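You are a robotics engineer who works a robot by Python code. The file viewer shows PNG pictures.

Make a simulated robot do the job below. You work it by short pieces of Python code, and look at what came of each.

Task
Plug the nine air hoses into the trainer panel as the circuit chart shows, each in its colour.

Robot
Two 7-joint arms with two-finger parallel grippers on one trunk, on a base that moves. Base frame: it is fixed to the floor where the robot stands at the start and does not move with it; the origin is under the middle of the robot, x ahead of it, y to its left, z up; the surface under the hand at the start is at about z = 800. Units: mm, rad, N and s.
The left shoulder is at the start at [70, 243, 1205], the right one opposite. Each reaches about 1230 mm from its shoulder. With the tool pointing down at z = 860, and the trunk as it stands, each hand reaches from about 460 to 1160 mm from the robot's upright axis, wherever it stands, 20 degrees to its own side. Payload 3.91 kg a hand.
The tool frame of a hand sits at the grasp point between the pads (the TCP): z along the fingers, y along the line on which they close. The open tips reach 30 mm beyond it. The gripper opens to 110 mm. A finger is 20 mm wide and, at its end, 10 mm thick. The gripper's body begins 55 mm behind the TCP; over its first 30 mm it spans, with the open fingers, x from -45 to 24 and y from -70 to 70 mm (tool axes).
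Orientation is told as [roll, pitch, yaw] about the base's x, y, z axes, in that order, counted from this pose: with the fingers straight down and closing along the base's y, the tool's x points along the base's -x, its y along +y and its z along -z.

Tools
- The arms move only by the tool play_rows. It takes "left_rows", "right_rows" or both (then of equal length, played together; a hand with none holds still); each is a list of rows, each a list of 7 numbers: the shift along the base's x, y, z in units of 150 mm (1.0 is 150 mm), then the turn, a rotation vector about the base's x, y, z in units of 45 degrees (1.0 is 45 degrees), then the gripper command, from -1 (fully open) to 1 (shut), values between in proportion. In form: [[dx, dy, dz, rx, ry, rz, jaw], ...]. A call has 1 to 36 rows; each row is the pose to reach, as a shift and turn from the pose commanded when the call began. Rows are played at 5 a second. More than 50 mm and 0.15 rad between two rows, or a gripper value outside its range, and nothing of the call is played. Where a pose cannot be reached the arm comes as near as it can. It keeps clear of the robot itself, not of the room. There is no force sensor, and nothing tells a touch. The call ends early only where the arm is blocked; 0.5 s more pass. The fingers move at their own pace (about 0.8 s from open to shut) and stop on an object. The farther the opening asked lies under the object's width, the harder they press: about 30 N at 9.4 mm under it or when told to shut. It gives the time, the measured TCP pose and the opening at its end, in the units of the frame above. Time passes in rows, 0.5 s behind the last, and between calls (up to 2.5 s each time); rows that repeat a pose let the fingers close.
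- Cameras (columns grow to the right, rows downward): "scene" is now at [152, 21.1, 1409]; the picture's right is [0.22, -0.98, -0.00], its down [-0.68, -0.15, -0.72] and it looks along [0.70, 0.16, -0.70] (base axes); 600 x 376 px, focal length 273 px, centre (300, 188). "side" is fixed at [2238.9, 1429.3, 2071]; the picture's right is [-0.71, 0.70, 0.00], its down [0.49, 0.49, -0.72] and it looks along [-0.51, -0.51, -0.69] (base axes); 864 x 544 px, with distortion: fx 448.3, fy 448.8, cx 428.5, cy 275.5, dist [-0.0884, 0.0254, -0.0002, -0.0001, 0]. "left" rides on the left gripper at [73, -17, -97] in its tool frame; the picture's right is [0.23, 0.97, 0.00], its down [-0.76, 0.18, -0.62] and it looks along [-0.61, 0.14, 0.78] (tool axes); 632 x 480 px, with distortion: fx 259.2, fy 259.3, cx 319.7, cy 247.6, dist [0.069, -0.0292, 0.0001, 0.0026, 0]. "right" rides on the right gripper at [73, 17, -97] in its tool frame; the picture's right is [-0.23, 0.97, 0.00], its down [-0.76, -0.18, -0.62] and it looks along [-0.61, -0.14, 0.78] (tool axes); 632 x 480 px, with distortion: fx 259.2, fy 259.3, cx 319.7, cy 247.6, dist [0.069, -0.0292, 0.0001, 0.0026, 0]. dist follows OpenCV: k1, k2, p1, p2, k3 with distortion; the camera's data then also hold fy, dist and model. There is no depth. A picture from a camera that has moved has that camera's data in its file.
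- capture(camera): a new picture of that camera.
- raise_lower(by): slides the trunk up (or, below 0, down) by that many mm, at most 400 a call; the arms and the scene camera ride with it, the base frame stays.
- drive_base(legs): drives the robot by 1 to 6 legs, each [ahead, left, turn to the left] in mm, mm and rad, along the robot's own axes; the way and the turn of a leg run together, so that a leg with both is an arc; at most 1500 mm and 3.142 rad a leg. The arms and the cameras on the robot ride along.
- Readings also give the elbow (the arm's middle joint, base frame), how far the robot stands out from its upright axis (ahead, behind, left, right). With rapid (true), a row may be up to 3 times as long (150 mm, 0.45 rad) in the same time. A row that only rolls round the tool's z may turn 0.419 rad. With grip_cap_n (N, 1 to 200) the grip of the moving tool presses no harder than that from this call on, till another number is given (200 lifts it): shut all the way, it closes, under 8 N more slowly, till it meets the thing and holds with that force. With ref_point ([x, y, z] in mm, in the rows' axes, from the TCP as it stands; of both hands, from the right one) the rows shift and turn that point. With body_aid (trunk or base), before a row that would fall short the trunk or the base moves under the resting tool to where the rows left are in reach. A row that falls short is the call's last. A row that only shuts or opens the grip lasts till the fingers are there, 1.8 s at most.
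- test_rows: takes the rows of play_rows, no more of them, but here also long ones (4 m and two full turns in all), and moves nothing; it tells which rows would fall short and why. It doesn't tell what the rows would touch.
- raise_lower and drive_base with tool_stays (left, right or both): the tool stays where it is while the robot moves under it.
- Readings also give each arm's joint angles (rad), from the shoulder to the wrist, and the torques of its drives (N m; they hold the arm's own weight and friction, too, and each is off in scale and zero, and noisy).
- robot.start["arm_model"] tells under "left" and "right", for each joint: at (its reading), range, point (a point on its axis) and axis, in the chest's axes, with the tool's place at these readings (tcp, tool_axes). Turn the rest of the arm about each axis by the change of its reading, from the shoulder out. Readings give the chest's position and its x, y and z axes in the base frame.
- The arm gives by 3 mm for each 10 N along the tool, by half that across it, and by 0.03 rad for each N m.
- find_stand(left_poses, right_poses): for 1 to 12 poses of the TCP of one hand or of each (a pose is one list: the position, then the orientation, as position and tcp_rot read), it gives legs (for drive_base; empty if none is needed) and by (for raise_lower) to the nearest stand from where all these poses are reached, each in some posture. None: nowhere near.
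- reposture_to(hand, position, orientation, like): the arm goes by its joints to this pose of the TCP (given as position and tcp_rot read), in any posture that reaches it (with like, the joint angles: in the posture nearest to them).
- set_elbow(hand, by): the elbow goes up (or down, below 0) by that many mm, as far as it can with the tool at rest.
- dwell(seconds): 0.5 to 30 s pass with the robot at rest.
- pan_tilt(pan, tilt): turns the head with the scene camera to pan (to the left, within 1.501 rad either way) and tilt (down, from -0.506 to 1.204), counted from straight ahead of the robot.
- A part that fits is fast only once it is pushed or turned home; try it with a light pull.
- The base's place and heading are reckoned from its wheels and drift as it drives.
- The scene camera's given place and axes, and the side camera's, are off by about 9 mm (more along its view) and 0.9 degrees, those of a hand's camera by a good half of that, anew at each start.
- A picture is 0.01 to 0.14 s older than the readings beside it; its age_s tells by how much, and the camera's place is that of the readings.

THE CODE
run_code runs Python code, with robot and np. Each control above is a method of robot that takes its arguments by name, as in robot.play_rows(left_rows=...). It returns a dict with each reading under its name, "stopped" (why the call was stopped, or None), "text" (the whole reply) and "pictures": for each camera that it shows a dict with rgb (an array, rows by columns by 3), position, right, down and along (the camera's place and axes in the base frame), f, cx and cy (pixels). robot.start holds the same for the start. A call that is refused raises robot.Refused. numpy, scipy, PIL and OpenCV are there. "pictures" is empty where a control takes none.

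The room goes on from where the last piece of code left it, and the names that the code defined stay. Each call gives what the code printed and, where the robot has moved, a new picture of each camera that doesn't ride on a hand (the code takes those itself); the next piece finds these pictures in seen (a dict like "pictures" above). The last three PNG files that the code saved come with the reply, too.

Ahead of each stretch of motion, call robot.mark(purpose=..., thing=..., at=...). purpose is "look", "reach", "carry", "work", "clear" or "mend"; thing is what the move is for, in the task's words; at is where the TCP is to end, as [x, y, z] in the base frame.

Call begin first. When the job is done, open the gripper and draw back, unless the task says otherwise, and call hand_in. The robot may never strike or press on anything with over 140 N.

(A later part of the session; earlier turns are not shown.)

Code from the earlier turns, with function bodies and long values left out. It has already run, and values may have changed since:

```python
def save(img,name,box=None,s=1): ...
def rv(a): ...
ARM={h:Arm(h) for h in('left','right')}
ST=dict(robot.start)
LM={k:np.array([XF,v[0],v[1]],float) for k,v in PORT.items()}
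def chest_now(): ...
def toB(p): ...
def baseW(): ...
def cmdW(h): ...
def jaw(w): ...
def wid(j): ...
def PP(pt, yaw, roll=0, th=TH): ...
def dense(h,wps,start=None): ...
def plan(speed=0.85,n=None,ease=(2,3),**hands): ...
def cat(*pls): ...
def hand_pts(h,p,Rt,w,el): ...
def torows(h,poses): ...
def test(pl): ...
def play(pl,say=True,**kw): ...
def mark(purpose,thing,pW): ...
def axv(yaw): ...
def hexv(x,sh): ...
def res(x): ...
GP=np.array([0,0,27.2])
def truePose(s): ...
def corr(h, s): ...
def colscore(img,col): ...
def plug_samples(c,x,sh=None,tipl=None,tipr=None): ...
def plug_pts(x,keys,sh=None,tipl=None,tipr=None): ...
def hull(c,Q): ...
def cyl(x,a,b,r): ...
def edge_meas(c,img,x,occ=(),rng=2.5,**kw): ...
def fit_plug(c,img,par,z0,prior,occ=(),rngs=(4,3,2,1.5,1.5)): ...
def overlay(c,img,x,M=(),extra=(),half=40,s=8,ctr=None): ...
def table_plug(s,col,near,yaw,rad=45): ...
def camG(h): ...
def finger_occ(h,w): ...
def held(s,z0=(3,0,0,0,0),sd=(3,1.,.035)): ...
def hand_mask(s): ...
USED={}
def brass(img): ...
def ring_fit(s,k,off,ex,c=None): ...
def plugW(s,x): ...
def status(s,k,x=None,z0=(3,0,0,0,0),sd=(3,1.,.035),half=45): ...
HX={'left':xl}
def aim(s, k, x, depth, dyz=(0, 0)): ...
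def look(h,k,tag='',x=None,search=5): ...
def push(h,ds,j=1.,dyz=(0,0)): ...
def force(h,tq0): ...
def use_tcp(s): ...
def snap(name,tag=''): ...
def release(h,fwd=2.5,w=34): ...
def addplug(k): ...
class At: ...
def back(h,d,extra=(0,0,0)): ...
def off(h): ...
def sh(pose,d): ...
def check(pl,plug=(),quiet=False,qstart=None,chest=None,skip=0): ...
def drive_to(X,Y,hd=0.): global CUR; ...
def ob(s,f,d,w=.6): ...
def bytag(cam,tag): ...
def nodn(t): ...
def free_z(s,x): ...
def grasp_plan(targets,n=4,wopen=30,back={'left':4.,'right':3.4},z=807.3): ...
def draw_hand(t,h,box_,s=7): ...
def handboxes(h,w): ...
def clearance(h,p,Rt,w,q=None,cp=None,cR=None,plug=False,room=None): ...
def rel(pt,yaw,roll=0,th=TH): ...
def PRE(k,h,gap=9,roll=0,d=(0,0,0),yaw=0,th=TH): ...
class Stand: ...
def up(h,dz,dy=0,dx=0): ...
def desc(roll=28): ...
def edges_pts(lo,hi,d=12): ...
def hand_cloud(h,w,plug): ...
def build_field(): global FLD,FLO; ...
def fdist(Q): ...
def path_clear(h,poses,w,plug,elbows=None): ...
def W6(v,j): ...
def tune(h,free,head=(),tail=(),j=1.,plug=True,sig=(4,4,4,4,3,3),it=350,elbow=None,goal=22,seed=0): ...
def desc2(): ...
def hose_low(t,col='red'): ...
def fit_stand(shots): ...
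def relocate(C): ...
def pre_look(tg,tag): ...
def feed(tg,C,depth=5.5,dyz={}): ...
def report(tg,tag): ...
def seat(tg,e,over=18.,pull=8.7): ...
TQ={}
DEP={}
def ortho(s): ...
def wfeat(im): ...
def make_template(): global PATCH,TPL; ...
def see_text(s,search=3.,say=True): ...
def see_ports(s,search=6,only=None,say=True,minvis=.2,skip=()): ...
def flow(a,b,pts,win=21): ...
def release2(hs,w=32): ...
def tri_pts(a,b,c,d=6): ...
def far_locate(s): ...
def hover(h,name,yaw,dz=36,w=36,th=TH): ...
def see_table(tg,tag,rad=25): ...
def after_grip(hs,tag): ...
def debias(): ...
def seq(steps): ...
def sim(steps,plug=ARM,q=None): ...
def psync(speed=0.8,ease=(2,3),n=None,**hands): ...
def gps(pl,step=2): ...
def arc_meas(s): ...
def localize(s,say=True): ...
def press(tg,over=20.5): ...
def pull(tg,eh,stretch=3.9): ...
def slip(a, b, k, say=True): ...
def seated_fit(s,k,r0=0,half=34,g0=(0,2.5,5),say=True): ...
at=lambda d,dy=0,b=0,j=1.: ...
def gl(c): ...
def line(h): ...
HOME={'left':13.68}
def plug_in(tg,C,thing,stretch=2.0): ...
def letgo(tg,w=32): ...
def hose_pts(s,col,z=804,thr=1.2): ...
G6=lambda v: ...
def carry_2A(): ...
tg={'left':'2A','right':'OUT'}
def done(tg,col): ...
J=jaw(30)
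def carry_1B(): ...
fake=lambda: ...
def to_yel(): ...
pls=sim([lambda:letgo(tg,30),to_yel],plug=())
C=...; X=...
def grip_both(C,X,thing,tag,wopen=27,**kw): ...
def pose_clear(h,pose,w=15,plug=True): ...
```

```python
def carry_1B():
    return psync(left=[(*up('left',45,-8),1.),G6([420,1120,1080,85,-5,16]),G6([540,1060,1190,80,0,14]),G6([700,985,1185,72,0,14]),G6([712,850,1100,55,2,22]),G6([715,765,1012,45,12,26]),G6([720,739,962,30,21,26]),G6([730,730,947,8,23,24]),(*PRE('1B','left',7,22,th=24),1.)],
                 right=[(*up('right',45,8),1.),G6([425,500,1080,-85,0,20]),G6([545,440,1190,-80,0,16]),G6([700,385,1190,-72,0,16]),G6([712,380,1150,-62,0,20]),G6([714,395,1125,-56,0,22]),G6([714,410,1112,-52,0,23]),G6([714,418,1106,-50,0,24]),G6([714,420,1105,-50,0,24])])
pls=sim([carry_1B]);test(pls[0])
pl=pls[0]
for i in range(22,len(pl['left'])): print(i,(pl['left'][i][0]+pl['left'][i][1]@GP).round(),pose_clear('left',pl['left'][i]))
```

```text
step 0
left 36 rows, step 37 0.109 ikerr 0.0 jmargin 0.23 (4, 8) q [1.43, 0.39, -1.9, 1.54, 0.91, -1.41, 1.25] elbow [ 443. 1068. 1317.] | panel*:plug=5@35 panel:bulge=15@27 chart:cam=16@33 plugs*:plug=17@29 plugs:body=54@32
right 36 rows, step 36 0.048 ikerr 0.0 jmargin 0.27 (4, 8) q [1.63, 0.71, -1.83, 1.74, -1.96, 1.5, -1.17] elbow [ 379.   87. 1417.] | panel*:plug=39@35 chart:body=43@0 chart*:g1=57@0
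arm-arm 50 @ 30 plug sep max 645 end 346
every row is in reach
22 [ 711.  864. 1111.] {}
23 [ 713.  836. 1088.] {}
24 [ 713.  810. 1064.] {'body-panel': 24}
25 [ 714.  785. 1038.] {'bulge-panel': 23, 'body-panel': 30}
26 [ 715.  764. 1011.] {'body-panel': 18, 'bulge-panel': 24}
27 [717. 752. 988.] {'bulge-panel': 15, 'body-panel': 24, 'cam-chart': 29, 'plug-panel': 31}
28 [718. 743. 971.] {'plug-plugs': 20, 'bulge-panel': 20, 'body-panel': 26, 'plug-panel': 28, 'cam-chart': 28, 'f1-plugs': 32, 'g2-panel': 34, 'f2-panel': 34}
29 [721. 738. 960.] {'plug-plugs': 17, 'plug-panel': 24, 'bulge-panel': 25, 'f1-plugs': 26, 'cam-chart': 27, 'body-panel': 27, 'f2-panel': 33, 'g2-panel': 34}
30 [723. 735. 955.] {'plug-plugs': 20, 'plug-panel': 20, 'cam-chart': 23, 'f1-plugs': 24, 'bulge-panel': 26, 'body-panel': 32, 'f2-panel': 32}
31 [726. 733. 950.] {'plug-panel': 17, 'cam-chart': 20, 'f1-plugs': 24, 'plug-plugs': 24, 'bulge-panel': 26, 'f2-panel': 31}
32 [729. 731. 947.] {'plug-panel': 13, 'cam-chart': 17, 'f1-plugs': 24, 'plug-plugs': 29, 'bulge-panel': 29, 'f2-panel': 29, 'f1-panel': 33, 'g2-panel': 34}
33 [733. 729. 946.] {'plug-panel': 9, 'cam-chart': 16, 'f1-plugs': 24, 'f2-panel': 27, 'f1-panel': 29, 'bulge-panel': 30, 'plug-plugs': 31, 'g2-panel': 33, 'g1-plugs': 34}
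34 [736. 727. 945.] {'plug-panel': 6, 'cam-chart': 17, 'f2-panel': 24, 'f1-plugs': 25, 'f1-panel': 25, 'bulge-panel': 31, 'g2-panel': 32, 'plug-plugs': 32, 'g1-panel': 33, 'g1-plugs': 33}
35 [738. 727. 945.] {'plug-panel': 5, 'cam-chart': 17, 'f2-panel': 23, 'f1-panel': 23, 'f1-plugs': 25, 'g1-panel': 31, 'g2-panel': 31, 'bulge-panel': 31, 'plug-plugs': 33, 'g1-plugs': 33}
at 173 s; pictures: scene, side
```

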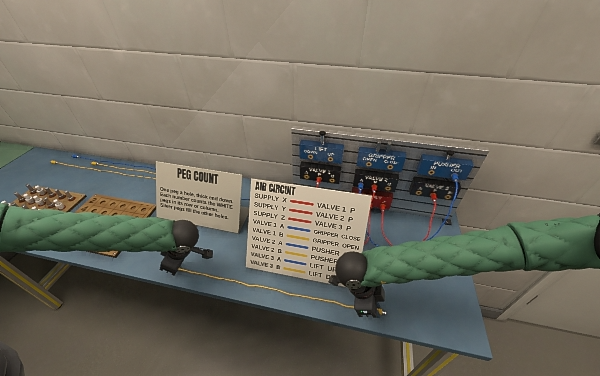

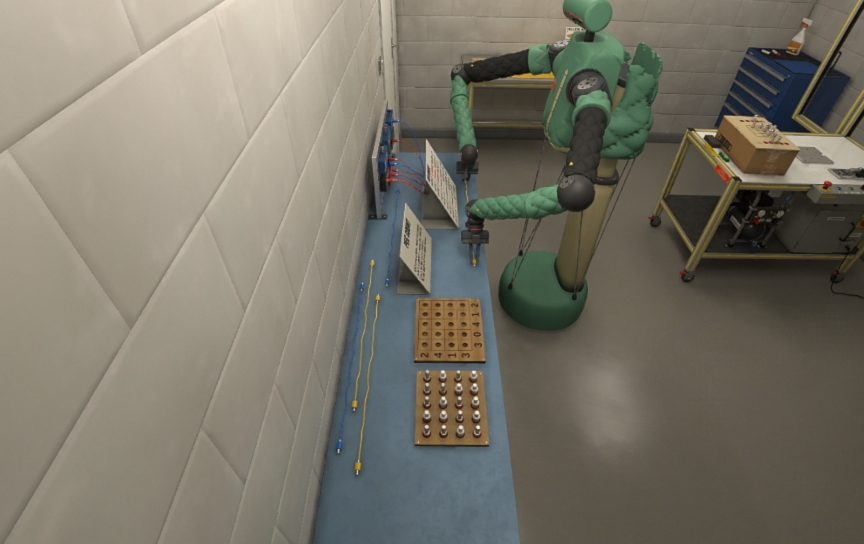

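```python
def show_pre(tg,tag,others=()):
    C=pre_look(tg,tag)
    for h in tg:
        try: held(C[h],z0=(HX[h][0],HX[h][2],0,0,0),sd=(3,.5,.02));print('   HX',HX[h][:3])
        except Exception as ex: print('held failed',ex)
    for h,k,r in others:
        try:
            if 'dn' not in C[h]: see_ports(C[h],7,say=False);localize(C[h],False)
            seated_fit(C[h],k,r)
        except Exception as ex: print(k,'n/a')
    return C
mark('carry','yellow air hose to VALVE 1 B',pl['left'][-1][0]);play(pl)
tg={'left':'1B'};C=show_pre(tg,'pre 1B',[('left','2A',18),('left','2P',0),('left','1P',22),('right','OUT',0)])
```

```text
left grip pt [737.6 725.4 943.6] read-cmd [ 0.1 -1.2 -1.2] [2. 0. 3.] w 14.5 q [1.447, 0.405, -1.901, 1.587, 0.902, -1.429, 1.281] elbow [ 441. 1073. 1323.]
right grip pt [ 713.8  419.  1104.8] read-cmd [-0.1 -1.1 -0.1] [3. 5. 1.] w 14.8 q [1.646, 0.717, -1.834, 1.785, -1.957, 1.51, -1.145] elbow [ 373.   79. 1422.]
left ports: 1B(-2.2,-0.2;n17) 1A(-1.9,0.1;n80)
left letters 9 arcs {'2P': 5, '1P': 5, 'X': 1} dn [-0.7  1.3  0.6] rms 0.29 tip sd [0.11, 0.14, 0.09]
left 1B tip-port [-7.6, 0.06, -0.65] axis yaw,pitch [0.5, -0.9]
left held: centre [3.99, 0.23, 0.69] yaw,pitch [-0.3  0. ] tip [26.99, 0.1, 0.7] n 29 rms 0.5
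   HX [3.4 0.4 0.3]
2A left pre 1B gap 0.3 roll 7 rear pts 5.8
2P left pre 1B gap 4.4 roll 1 rear pts 1.9
1P left pre 1B gap 3.06 roll 21 rear pts 9.1
OUT right pre 1B gap 0.19 roll -10 rear pts 5.1
at 181 s; pictures: scene, side, b.png, a.png
```

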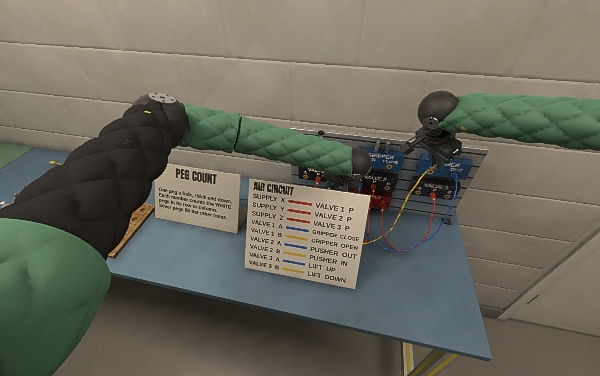

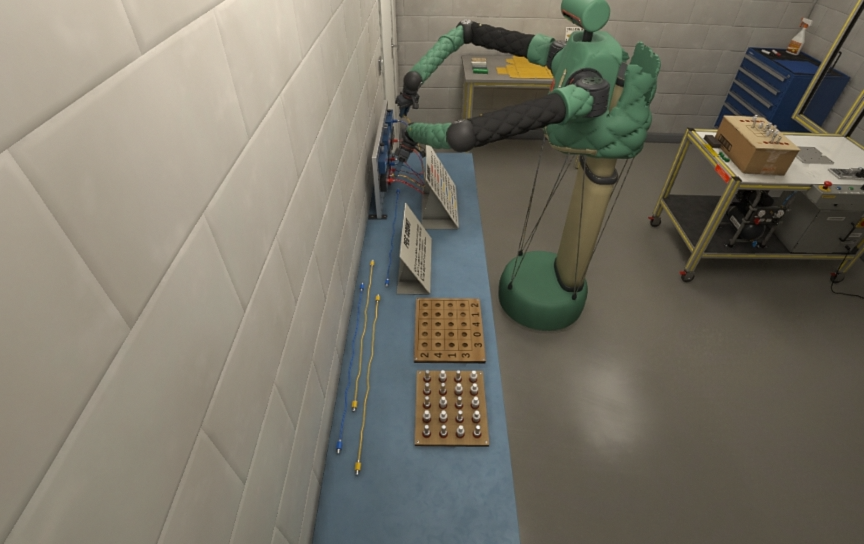

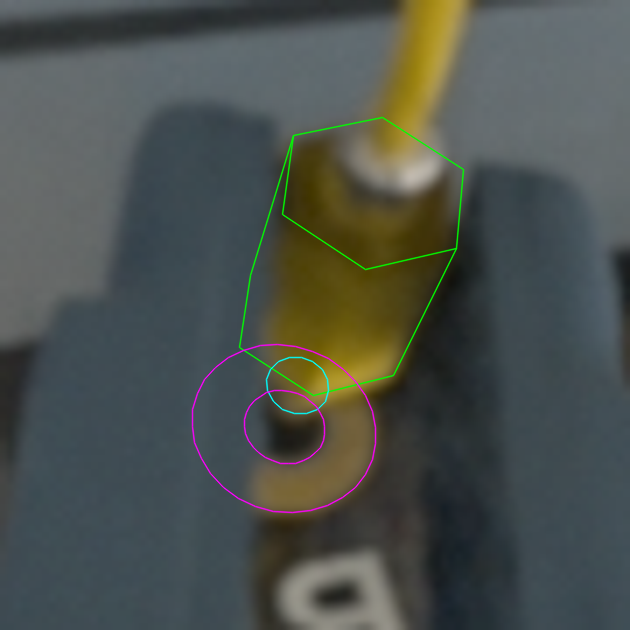

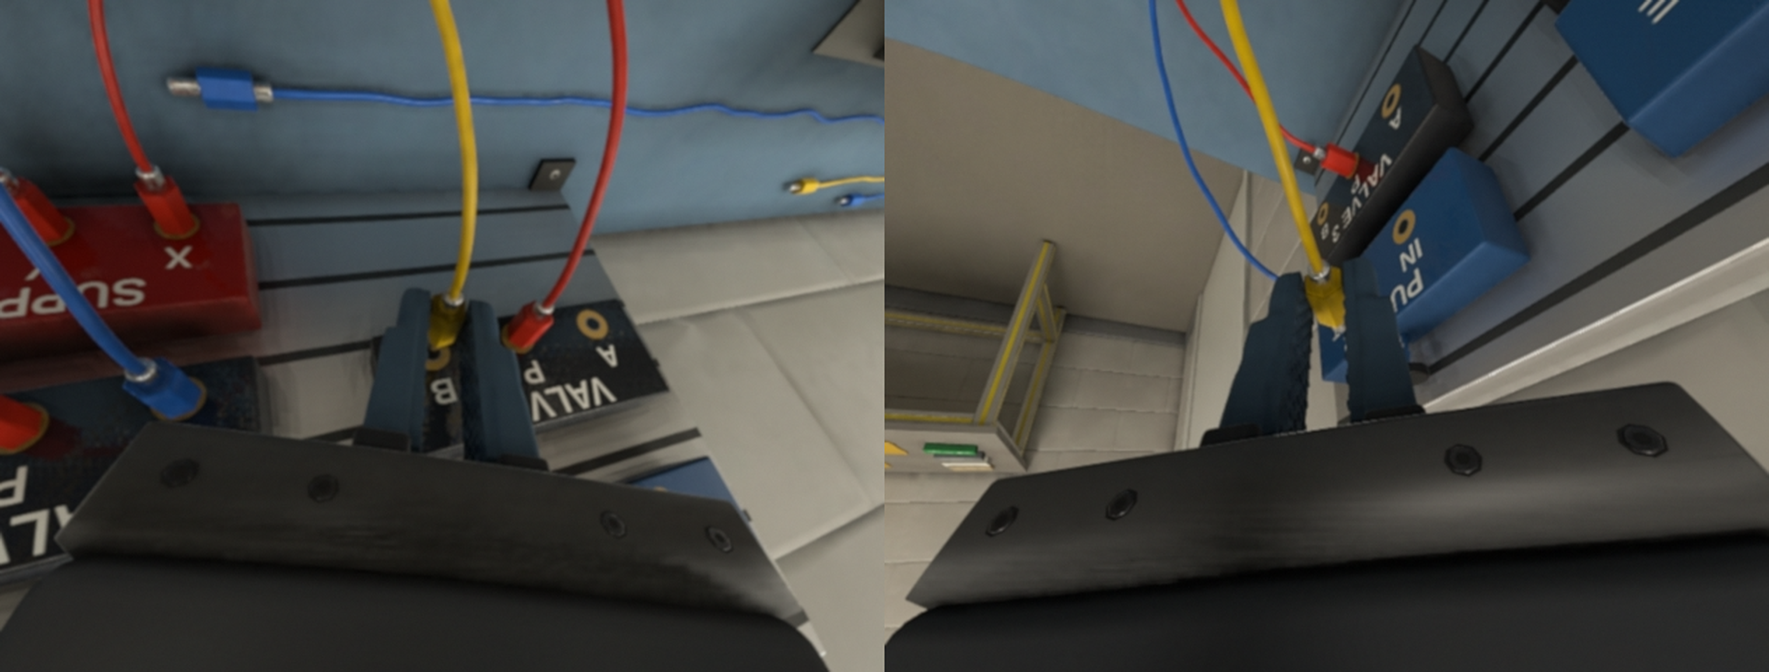

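```python
e=plug_in(tg,C,'yellow air hose into VALVE 1 B')
```

```text
left ports: 1A(-1.2,0.9;n80)
left letters 10 arcs {'DOWN': 7, '2P': 8, '1B': 10, '1P': 19} dn [-1.5  0.5 -0.4] rms 0.35 tip sd [0.09, 0.11, 0.06]
left 1B tip-port [2.85, 0.01, -0.04] axis yaw,pitch [-0.2, 0.0]
   commanded depth 5.5 F [ 2.6 -4.1 -0.6] w 14.4
left ports: 1A(-2.5,1.7;n80)
left letters 12 arcs {'DOWN': 14, '2P': 1, '1P': 24, 'X': 2} dn [-1.1  1.8 -0.6] rms 0.4 tip sd [0.08, 0.08, 0.06]
left 1B tip-port [12.37, -0.05, -0.11] axis yaw,pitch [0.1, -1.0]
   commanded depth 20.5 F [24.7 -5.8 -6.1] w 14.6
left ports: 1A(-1.4,-0.2;n80)
left letters 10 arcs {'DOWN': 12, '2P': 5, '2A': 2, '1B': 3, '1P': 24} dn [-0.6  1.   0.3] rms 0.34 tip sd [0.08, 0.09, 0.06]
left 1B tip-port [12.29, -0.13, 0.06] axis yaw,pitch [-0.3, 0.3]
   commanded depth 10.37 F [-6.6 -3.6 -1.1] w 14.5
  ==> left 1B home 12.37 after pull 12.29 stretch 1.92
at 185 s; pictures: scene, side, b.png
```

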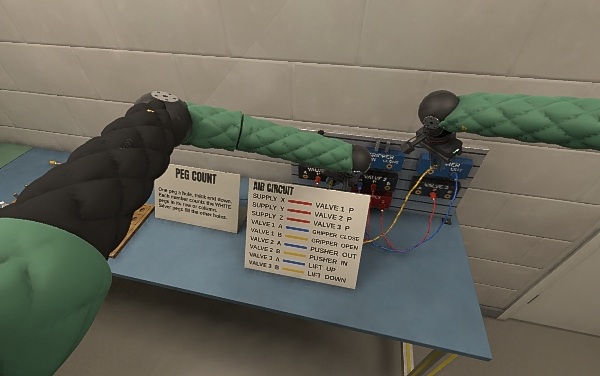

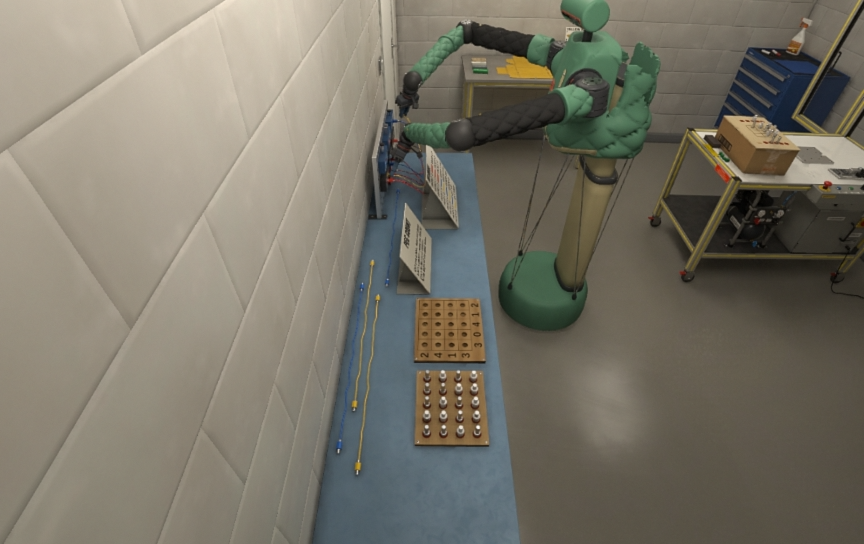

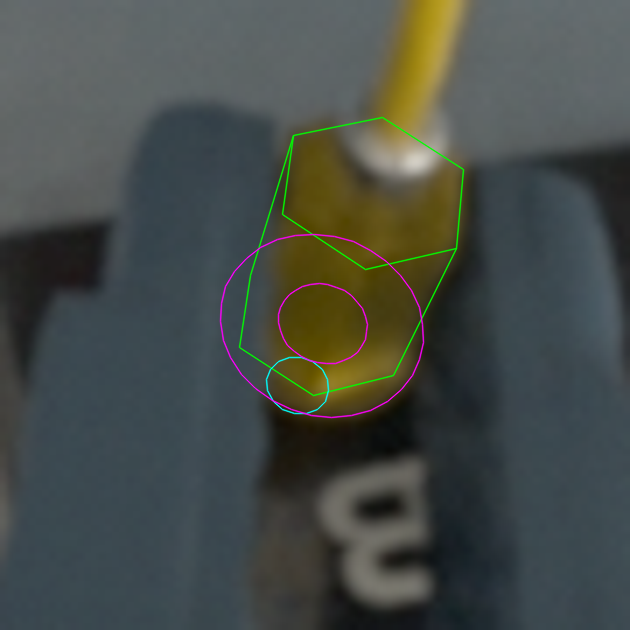

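```python
done(tg,'yel');J=jaw(28)
s=bytag('left','pulled 1B');pa,Ra=aim(s,'1P',HX['left'],9.0+1.6)
def rollabout(pose,k,deg):
    Rx=rv([np.radians(deg),0,0]);g=pose[0]+pose[1]@GP;return g-Rx@pose[1]@GP,Rx@pose[1]
pa,Ra=rollabout((pa,Ra),'1P',-5)
pb,Rb=cmdW('left')
steps=[lambda:letgo(tg,28),lambda:plan(left=[(pb+[-2,-6,16],Rb,J),(pb+[-4,0,32],Rb,J),(pa+[-3,-10,32],Ra,J),(pa+[-1,-4,14],Ra,jaw(27)),(pa,Ra,jaw(26))],n=7,ease=(1,1))]
pls=sim(steps,plug=('right',))
for r in pls[1]['left']: print((r[0]+r[1]@GP).round(),pose_clear('left',r,28,False))
```

```text
step 0
left 3 rows, step 6 0 ikerr 0.0 jmargin 0.62 (6, 1) q [1.44, 0.39, -1.9, 1.51, 0.9, -1.38, 1.24] elbow [ 450. 1061. 1320.] | plugs*:f1=0@0 panel*:f1=1@0 panel:bulge=9@0 chart:cam=35@1 plugs:body=49@0
arm-arm 66 @ 1 plug sep max 349 end 348
 step 1
left 7 rows, step 18 0.046 ikerr 0.0 jmargin 0.59 (6, 1) q [1.44, 0.5, -1.88, 1.58, 0.91, -1.3, 1.23] elbow [ 427. 1116. 1322.] | plugs*:f1=3@0 panel*:f1=5@0 chart:cam=11@3 panel:bulge=15@0 plugs:body=53@6
arm-arm 51 @ 1 plug sep max 391 end 391
[756. 722. 953.] {'f1-plugs': 3, 'f1-panel': 5, 'f2-panel': 5, 'f2-plugs': 8, 'g1-panel': 13, 'g2-panel': 13, 'bulge-panel': 15, 'g2-plugs': 19, 'g1-plugs': 20, 'cam-chart': 28, 'body-panel': 29}
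[752. 722. 970.] {'f1-panel': 8, 'f2-panel': 8, 'f2-plugs': 12, 'cam-chart': 16, 'g1-panel': 16, 'g2-panel': 17, 'bulge-panel': 18, 'f1-plugs': 19, 'g2-plugs': 32, 'body-panel': 32}
[751. 736. 977.] {'f1-panel': 9, 'f2-panel': 9, 'cam-chart': 12, 'f2-plugs': 13, 'g2-panel': 17, 'g1-panel': 19, 'bulge-panel': 19, 'f1-plugs': 29, 'body-panel': 33, 'g2-plugs': 34}
[751. 754. 977.] {'f1-panel': 10, 'f2-panel': 10, 'cam-chart': 11, 'f2-plugs': 13, 'g2-panel': 18, 'g1-panel': 19, 'bulge-panel': 19, 'f1-plugs': 25, 'g2-plugs': 32, 'body-panel': 33}
[752. 768. 972.] {'f1-panel': 9, 'f2-panel': 9, 'cam-chart': 13, 'f2-plugs': 15, 'g2-panel': 17, 'g1-panel': 17, 'bulge-panel': 19, 'f1-plugs': 19, 'g2-plugs': 27, 'body-panel': 33}
[753. 772. 954.] {'f1-plugs': 5, 'f2-plugs': 7, 'f1-panel': 8, 'f2-panel': 8, 'g2-plugs': 11, 'g1-panel': 15, 'g2-panel': 15, 'bulge-panel': 17, 'g1-plugs': 22, 'cam-chart': 24, 'body-panel': 31}
[754. 775. 945.] {'f1-plugs': 5, 'f2-plugs': 5, 'g2-plugs': 7, 'f2-panel': 7, 'f1-panel': 7, 'g1-plugs': 14, 'g1-panel': 15, 'g2-panel': 15, 'bulge-panel': 16, 'cam-chart': 29, 'body-panel': 30}
at 185 s; pictures: none, as the robot has not moved
```

```python
mark('clear','yellow air hose in VALVE 1 B',pls[0]['left'][-1][0]);play(pls[0],say=False)
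mark('mend','red air hose plug in VALVE 1 P, 3 mm proud',pls[1]['left'][-1][0]);play(pls[1])
s,o=look('left','1P','over 1P');os_=[o[:544,:544]]
for k,r in[('1P',20),('1B',22)]:
    try: os_.append(seated_fit(s,k,r))
    except Exception as ex: print(k,'fail',ex)
save(np.hstack(os_),'b.png',None,.9);save(s['rgb'],'a.png',None,1.4)
```

```text
left grip pt [750.5 774.2 944.8] read-cmd [-3.5 -0.6 -0.3] [ 3. -1.  2.] w 25.4 q [1.435, 0.506, -1.876, 1.607, 0.887, -1.319, 1.243] elbow [ 418. 1124. 1323.]
left ports: 1A(-0.3,0.2;n56)
left letters 6 arcs {'2A': 4, '1B': 22, '1P': 20} dn [ 0.7  1.3 -0.6] rms 0.59 tip sd [0.16, 0.07, 0.09]
left 1P tip-port [6.64, 0.52, -0.3] axis yaw,pitch [0.0, -0.2]
1P left over 1P gap 2.24 roll 9 rear pts 8.1
1B left over 1P gap 1.4 roll 23 rear pts 8.2
at 188 s; pictures: scene, side, b.png, a.png
```

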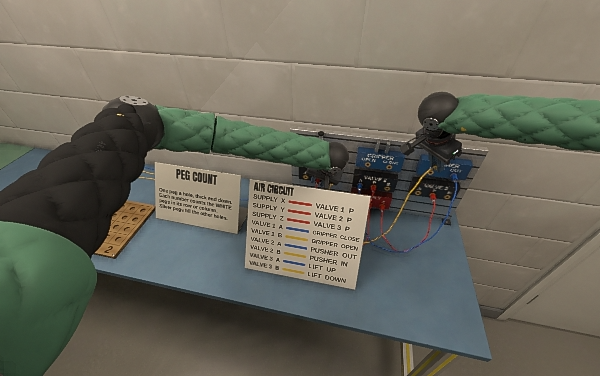

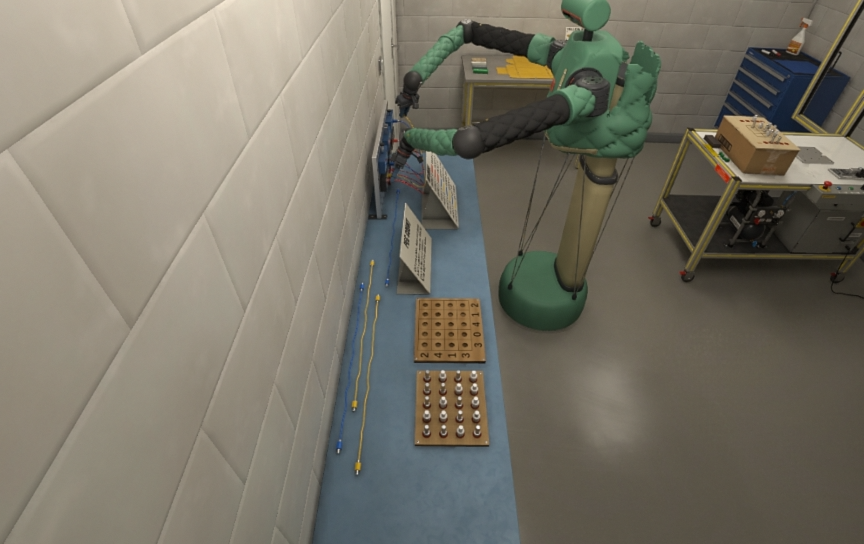

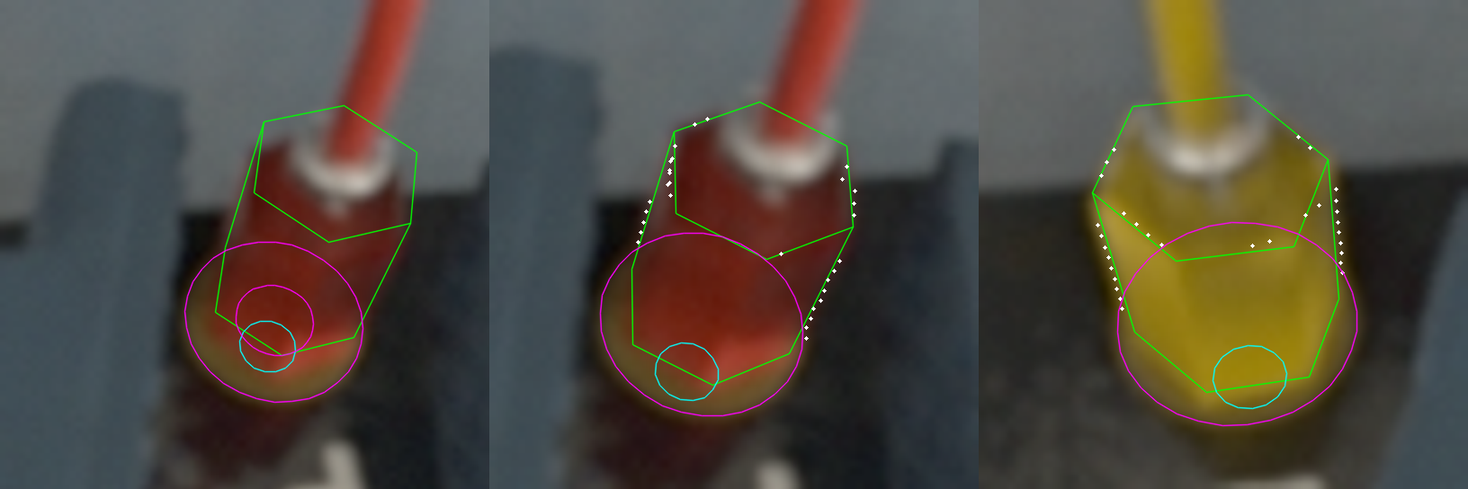

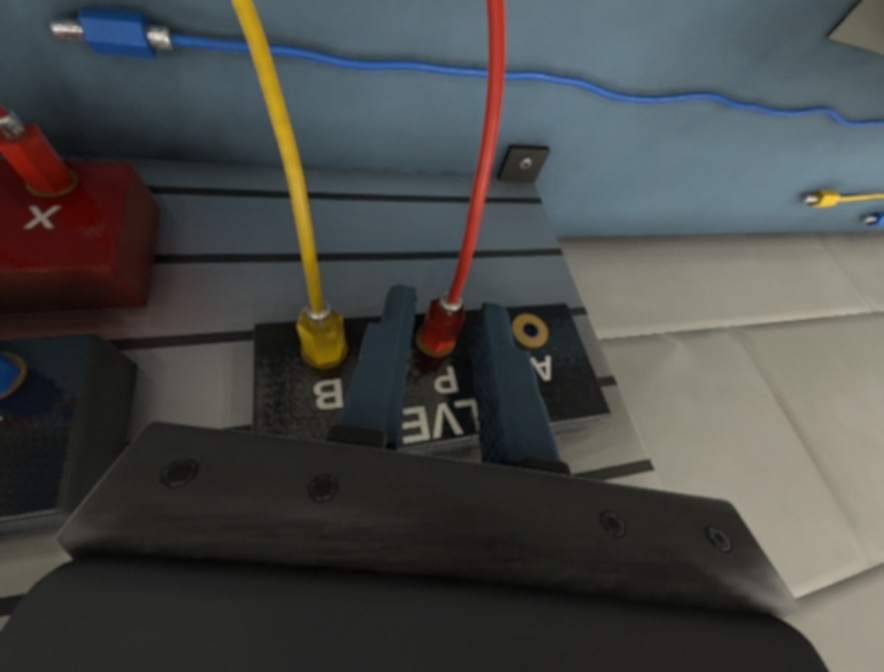

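```python
tg={'left':'1P'};ln=line('left');TQ['left']=np.array(ST['left_joint torques'])
plA={'left':[ln(1.5,jaw(26),-.3,.2),ln(1.5,1.,-.3,.2),ln(6,1.,-.3,.2),ln(10.5,1.,-.3,.2),ln(12,1.,-.3,.2)]}
mark('mend','red air hose plug in VALVE 1 P, press flush',plA['left'][-1][0]);play(plA,say=False);DEP['left']=6.64+12
eh=report(tg,'home');s=bytag('left','home 1P');x,o=held(s,z0=(5,.5,0,0,0),sd=(3,.6,.02))
HOME['left']=eh['left'][0]
ln=line('left');d=HOME['left']-DEP['left'];play({'left':[ln(d+3),ln(d),ln(d-1.2),ln(d-2)]},say=False);DEP['left']=HOME['left']-2;report(tg,'pulled')
```

```text
left ports: 1A(1.2,-0.2;n80)
left letters 5 arcs {'2A': 5, '1B': 28} dn [ 0.3 -0.4 -0.2] rms 0.39 tip sd [0.14, 0.06, 0.09]
left 1P tip-port [11.86, 0.12, -0.45] axis yaw,pitch [0.3, -1.1]
   commanded depth 18.64 F [21.7 -2.8 -3.3] w 14.6
left held: centre [6.04, 0.92, 2.1] yaw,pitch [0.  0.3] tip [29.04, 0.92, 2.2] n 19 rms 0.39
left ports: 1A(1.1,-0.3;n80)
left letters 5 arcs {'2A': 3, '1B': 27} dn [ 0.4 -0.3 -0.2] rms 0.54 tip sd [0.15, 0.07, 0.09]
left 1P tip-port [11.88, 0.23, -0.48] axis yaw,pitch [0.1, -0.3]
   commanded depth 9.857293632269943 F [-0.6 -2.  -0.9] w 14.5
at 190 s; pictures: scene, side, b.png
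```

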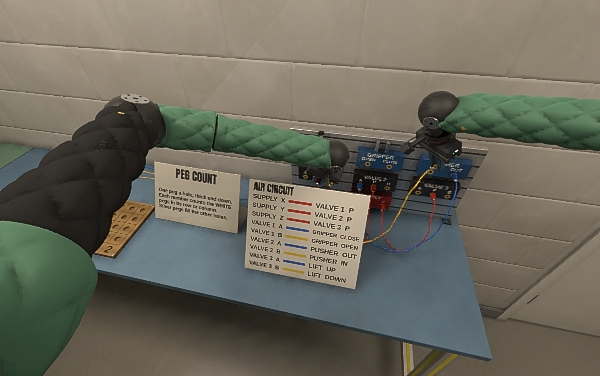

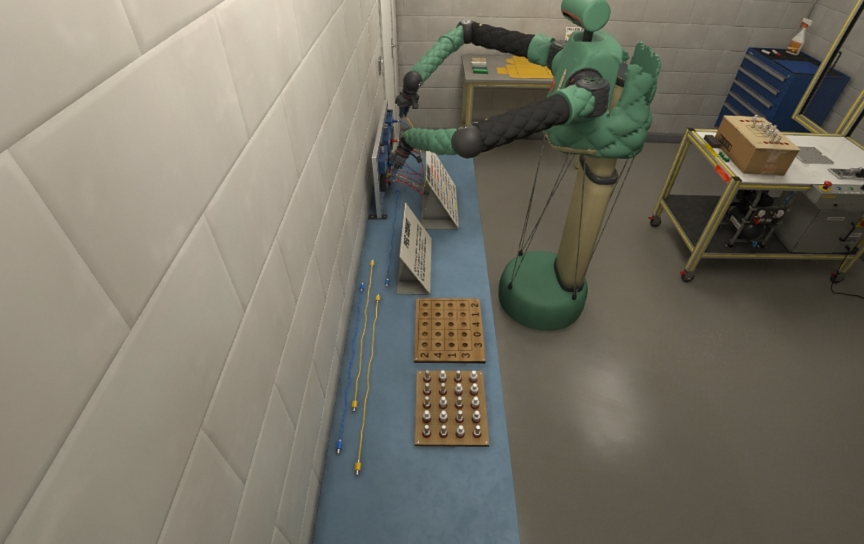

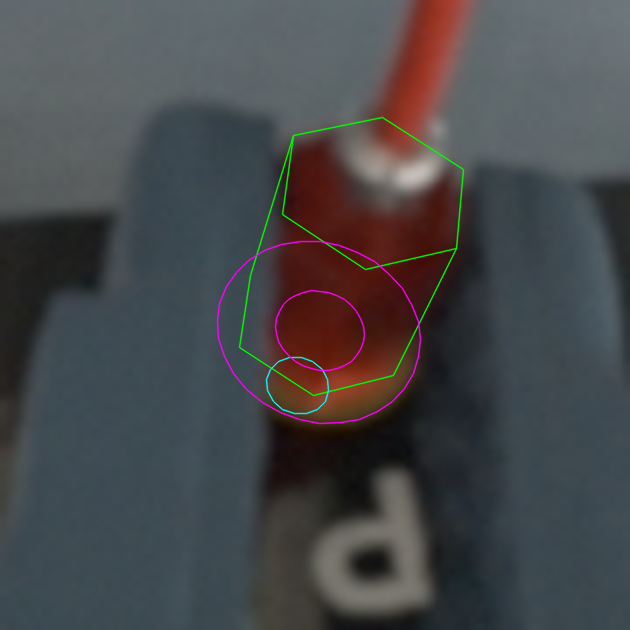

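```python
J=jaw(28)
def out_1P():
    return psync(left=[(*up('left',16,-4,-3),J),W6([746,776,972,10,14,25],J),W6([727,790,995,36,9,24],J),W6([708,815,1070,55,0,21],J),W6([690,880,1140,72,0,18],jaw(36))],
                 right=[(*cmdW('right'),1.),(*cmdW('right'),1.),G6([714,430,1103,-48,0,24]),G6([716,510,1080,-32,0,25]),G6([722,585,1050,-12,0,25])],ease=(1,0))
def in_OPEN(): return plan(right=[G6([727,603,1041,-3,0,25]),(*PRE('OPEN','right',8,0),1.)],n=4,ease=(0,3))
pls=sim([lambda:letgo(tg,28),out_1P,in_OPEN],plug=('right',));gps(pls[1],1)
for r in pls[1]['left']: print((r[0]+r[1]@GP).round(),pose_clear('left',r,28,False))
```

```text
step 0
left 3 rows, step 6 0 ikerr 0.0 jmargin 0.68 (3, 1) q [1.43, 0.49, -1.88, 1.56, 0.91, -1.29, 1.21] elbow [ 428. 1113. 1322.] | plugs*:f1=0@0 panel*:f2=0@0 panel:bulge=7@0 chart:cam=34@1 plugs:body=50@0
arm-arm 122 @ 1 plug sep max 391 end 391
 step 1
left 14 rows, step 30 0.106 ikerr 0.0 jmargin 0.27 (6, 13) q [1.49, 0.72, -1.56, 1.73, 1.26, -1.74, 2.24] elbow [ 370. 1217. 1366.] | panel*:f1=4@0 plugs*:f1=9@0 panel:bulge=12@5 chart:cam=15@2
right 14 rows, step 28 0.106 ikerr 0.0 jmargin 0.51 (6, 0) q [1.58, 0.52, -1.87, 1.73, -2.07, 1.25, -1.57] elbow [ 435.  167. 1392.] | panel*:plug=20@13 panel:body=51@11 chart:cam=55@13
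arm-arm 57 @ 10 plug sep max 381 end 310
 step 2
right 4 rows, step 10 0.084 ikerr 0.0 jmargin 0.69 (3, 2) q [1.57, 0.5, -1.88, 1.69, -2.06, 1.14, -1.77] elbow [ 440.  178. 1386.] | panel*:plug=7@3 panel:bulge=41@3 chart:cam=44@3
arm-arm 82 @ 3 plug sep max 303 end 291
0 [[757, 770, 962], [714, 420, 1105]]
1 [[750, 774, 969], [714, 420, 1105]]
2 [[745, 777, 974], [714, 420, 1105]]
3 [[740, 780, 978], [714, 421, 1105]]
4 [[736, 782, 982], [714, 423, 1104]]
5 [[732, 786, 987], [714, 426, 1104]]
6 [[728, 789, 994], [714, 429, 1103]]
7 [[723, 794, 1007], [714, 440, 1100]]
8 [[718, 800, 1028], [715, 463, 1094]]
9 [[712, 808, 1053], [715, 491, 1086]]
10 [[706, 819, 1077], [716, 518, 1077]]
11 [[700, 836, 1100], [718, 542, 1068]]
12 [[695, 857, 1121], [720, 564, 1059]]
13 [[690, 880, 1140], [722, 585, 1050]]
[757. 770. 962.] {'f1-panel': 4, 'f2-panel': 4, 'f1-plugs': 9, 'f2-plugs': 9, 'g1-panel': 12, 'g2-panel': 12, 'bulge-panel': 13, 'g2-plugs': 16, 'cam-chart': 23, 'body-panel': 27, 'g1-plugs': 28}
[750. 774. 969.] {'f2-panel': 9, 'f2-plugs': 12, 'f1-panel': 13, 'bulge-panel': 15, 'g2-panel': 16, 'cam-chart': 17, 'f1-plugs': 18, 'g1-panel': 20, 'g2-plugs': 25, 'body-panel': 27}
[745. 777. 974.] {'f2-panel': 12, 'bulge-panel': 15, 'cam-chart': 15, 'f2-plugs': 16, 'g2-panel': 17, 'f1-panel': 19, 'f1-plugs': 25, 'body-panel': 26, 'g1-panel': 26, 'g2-plugs': 32}
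[740. 780. 978.] {'bulge-panel': 13, 'f2-panel': 14, 'cam-chart': 16, 'g2-panel': 19, 'f2-plugs': 20, 'body-panel': 23, 'f1-panel': 25, 'f1-plugs': 30, 'g1-panel': 32}
[736. 782. 982.] {'bulge-panel': 12, 'f2-panel': 16, 'g2-panel': 19, 'cam-chart': 19, 'body-panel': 20, 'f2-plugs': 24, 'f1-panel': 31, 'f1-plugs': 34}
[732. 786. 987.] {'bulge-panel': 12, 'body-panel': 17, 'f2-panel': 18, 'g2-panel': 22, 'cam-chart': 25, 'f2-plugs': 28}
[728. 789. 994.] {'bulge-panel': 12, 'body-panel': 16, 'f2-panel': 21, 'g2-panel': 24, 'cam-chart': 32}
[ 723.  794. 1007.] {'body-panel': 16, 'bulge-panel': 19, 'g2-panel': 25, 'f2-panel': 27}
[ 718.  800. 1028.] {'body-panel': 23, 'bulge-panel': 23, 'f2-panel': 29, 'g2-panel': 29}
[ 712.  808. 1053.] {'body-panel': 26, 'g2-panel': 33, 'f2-panel': 34}
[ 706.  819. 1077.] {}
[ 700.  836. 1100.] {}
[ 695.  857. 1121.] {}
[ 690.  880. 1140.] {}
at 190 s; pictures: none, as the robot has not moved
```

```python
def mv():
    return psync(left=[(*up('left',16,-4,-4),J),W6([745,776,972,10,14,25],J),W6([725,790,995,36,9,24],J),W6([708,815,1070,55,0,21],J),W6([692,875,1135,70,0,18],jaw(34)),W6([690,900,1145,75,0,18],jaw(36))],
                 right=[(*cmdW('right'),1.),(*cmdW('right'),1.),G6([714,430,1103,-48,0,24]),G6([716,510,1080,-32,0,25]),G6([723,590,1048,-10,0,25]),(*PRE('OPEN','right',8,0),1.)],ease=(1,3))
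pls=sim([lambda:letgo(tg,28),mv],plug=('right',))
mark('clear','red air hose in VALVE 1 P',pls[0]['left'][-1][0]);play(pls[0],say=False)
mark('carry','yellow air hose to GRIPPER OPEN',pls[1]['right'][-1][0]);play(pls[1])
tg={'right':'OPEN'};C=show_pre(tg,'pre OPEN',[('right','1B',22),('right','1P',20),('right','2A',10),('right','2P',0)])
```

```text
step 0
left 3 rows, step 6 0 ikerr 0.0 jmargin 0.68 (3, 1) q [1.43, 0.49, -1.88, 1.56, 0.91, -1.29, 1.21] elbow [ 428. 1113. 1322.] | plugs*:f1=0@0 panel*:f2=0@0 panel:bulge=7@0 chart:cam=34@1 plugs:body=50@0
arm-arm 122 @ 1 plug sep max 391 end 391
 step 1
left 17 rows, step 28 0.109 ikerr 0.0 jmargin 0.26 (6, 16) q [1.49, 0.74, -1.55, 1.73, 1.27, -1.75, 2.27] elbow [ 362. 1227. 1368.] | panel*:f1=5@0 plugs*:f2=9@0 panel:bulge=14@5 chart:cam=14@2
right 17 rows, step 30 0.109 ikerr 0.0 jmargin 0.51 (6, 0) q [1.57, 0.5, -1.88, 1.69, -2.06, 1.14, -1.77] elbow [ 440.  178. 1386.] | panel*:plug=7@16 panel:bulge=41@16 chart:cam=44@16
arm-arm 59 @ 10 plug sep max 381 end 311
left grip pt [ 688.7  898.5 1143.8] read-cmd [-1.3 -1.5 -1.3] [ 3.  1. -4.] w 35.6 q [1.491, 0.745, -1.545, 1.754, 1.26, -1.763, 2.285] elbow [ 356. 1233. 1373.]
right grip pt [ 734.8  608.  1038.9] read-cmd [-0.3 -2.3  0.3] [ 4.  1. -4.] w 14.8 q [1.576, 0.517, -1.878, 1.721, -2.072, 1.145, -1.752] elbow [ 431.  173. 1395.]
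right ports: IN(-1.0,0.6;n80) CLOSE(-0.6,0.6;n80) UP(0.2,0.6;n80) 3B(-0.6,0.3;n80) 3A(-0.4,0.4;n80) 2B(-0.3,0.4;n80) 1A(0.1,0.5;n42)
right letters 18 arcs {'OPEN': 12, '1B': 24, '1P': 11} dn [ 0.4  0.2 -0.2] rms 0.58 tip sd [0.06, 0.06, 0.05]
right OPEN tip-port [-8.05, -2.05, -0.25] axis yaw,pitch [-0.2, -0.1]
right held: centre [5.07, -0.46, 1.37] yaw,pitch [-0.   0.1] tip [28.07, -0.47, 1.4] n 26 rms 0.43
   HX [ 4.9 -0.1  1.1]
1B right pre OPEN gap 0.65 roll 22 rear pts 10.7
1P right pre OPEN gap -0.63 roll 17 rear pts 11.5
2A right pre OPEN gap -0.24 roll 23 rear pts 11.1
2P right pre OPEN gap -0.2 roll 0 rear pts 9.3
at 196 s; pictures: scene, side, b.png, a.png
```

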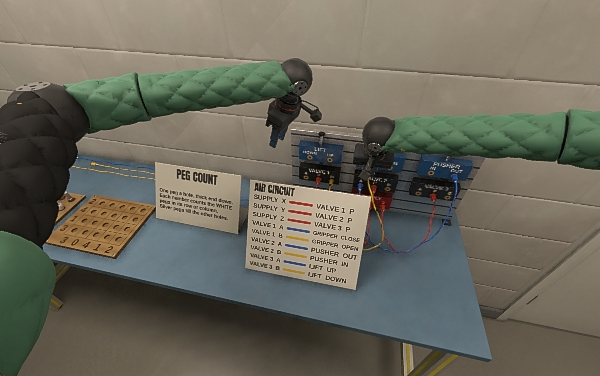

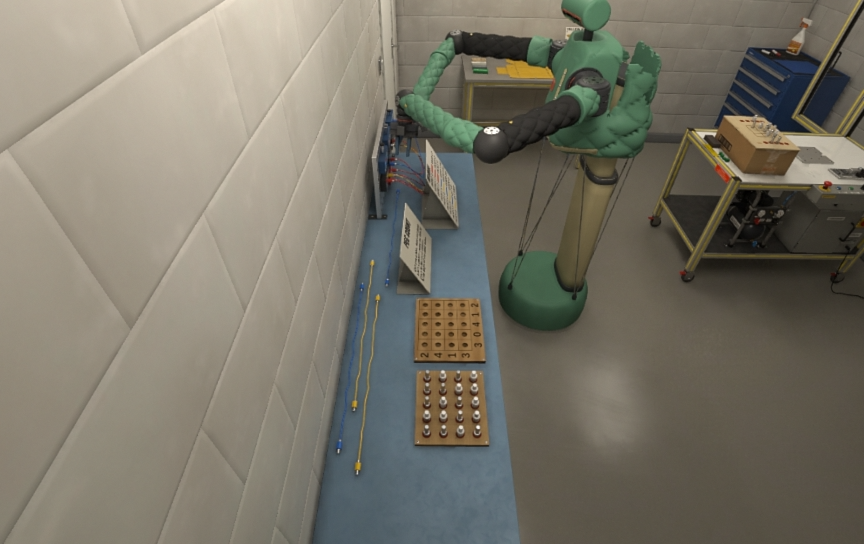

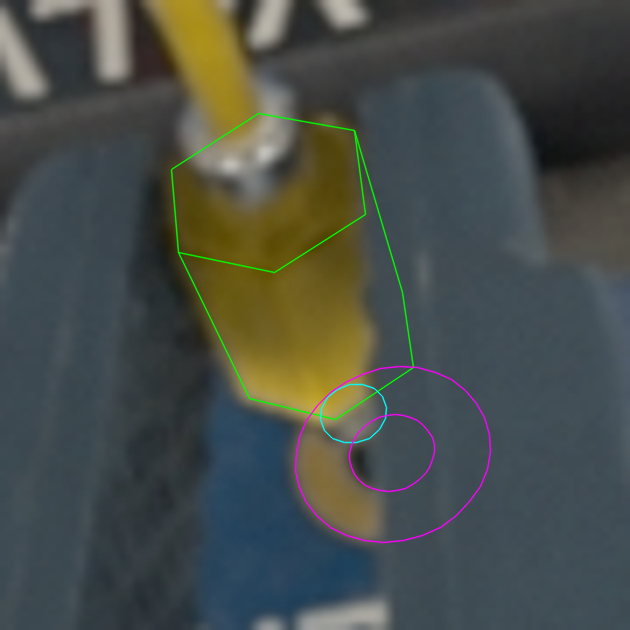

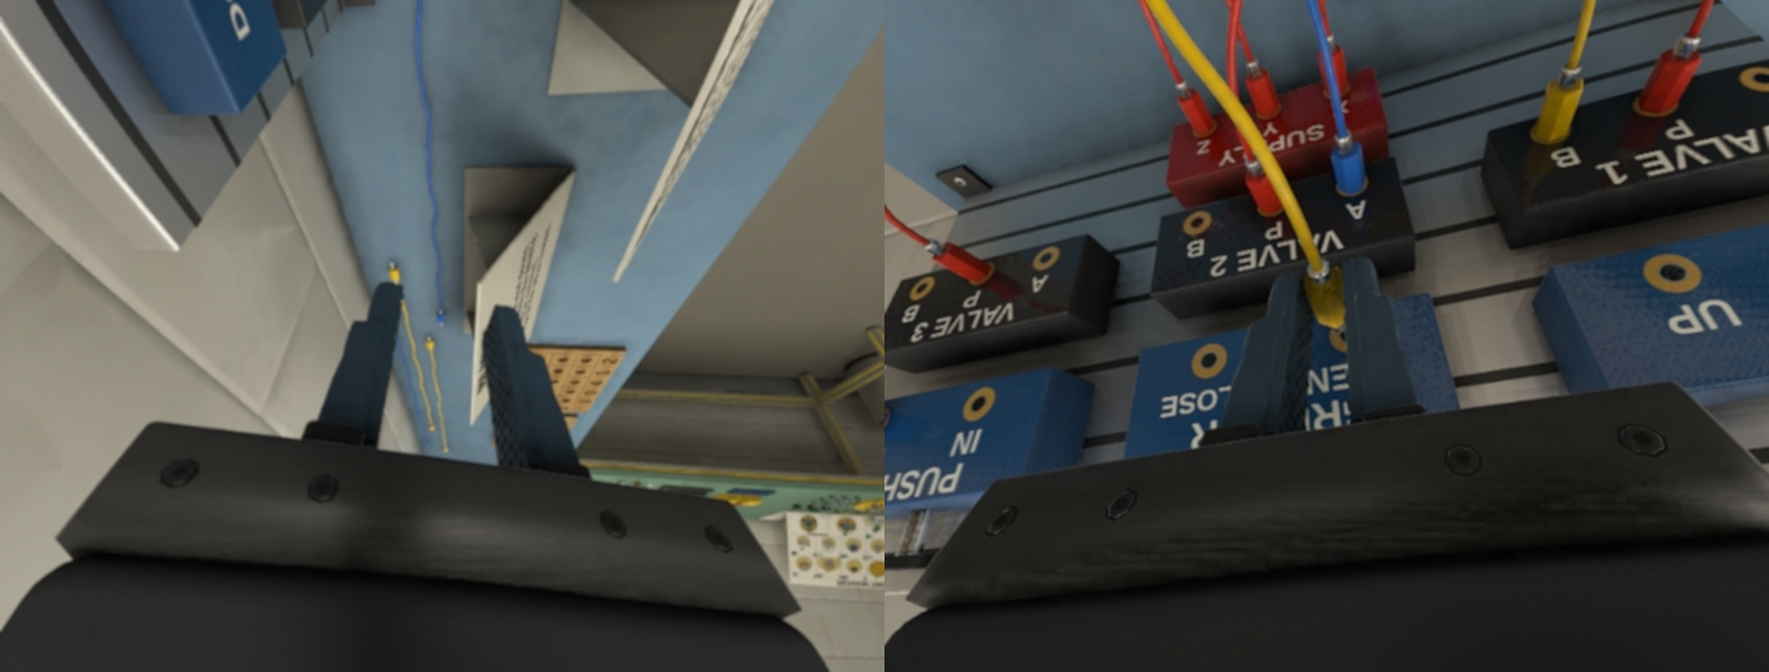

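```python
e=plug_in(tg,C,'yellow air hose into GRIPPER OPEN')
```

```text
right ports: IN(-1.7,-0.4;n80) CLOSE(-2.0,-0.6;n80) UP(-1.4,-1.5;n76) 3B(-1.1,-0.1;n70) 3A(-1.3,-0.4;n80) 2B(-1.5,-0.6;n80)
right letters 20 arcs {'OPEN': 13, '1B': 23, '1P': 12} dn [0.8 1.2 0.6] rms 0.53 tip sd [0.06, 0.06, 0.05]
right OPEN tip-port [3.61, 0.29, -0.24] axis yaw,pitch [-0.1, -0.2]
   commanded depth 5.5 F [ 4.  -0.5 -2.7] w 14.8
right ports: IN(0.6,0.8;n80) CLOSE(-1.0,1.3;n80) UP(-3.0,2.2;n75) 3A(0.6,1.5;n80) 2B(-0.3,1.6;n80)
right letters 19 arcs {'OPEN': 1, '1B': 22, '1P': 10} dn [-0.6  1.5  0.1] rms 0.71 tip sd [0.06, 0.06, 0.05]
right OPEN tip-port [13.25, 0.24, -0.27] axis yaw,pitch [-0.1, -0.9]
   commanded depth 20.5 F [17.2  3.1 -0.9] w 14.8
right ports: IN(-2.2,-0.6;n80) CLOSE(-1.8,-0.8;n80) UP(-0.4,-1.5;n77) 3A(-1.6,-0.8;n80) 2B(-1.4,-1.0;n80)
right letters 20 arcs {'OPEN': 1, '1B': 23, '1P': 12} dn [1.  0.5 0.5] rms 0.66 tip sd [0.05, 0.06, 0.05]
right OPEN tip-port [13.19, 0.24, -0.14] axis yaw,pitch [0.4, 0.3]
   commanded depth 11.25 F [-9.2 -2.6  2.5] w 14.8
  ==> right OPEN home 13.25 after pull 13.19 stretch 1.94
at 199 s; pictures: scene, side, b.png
```

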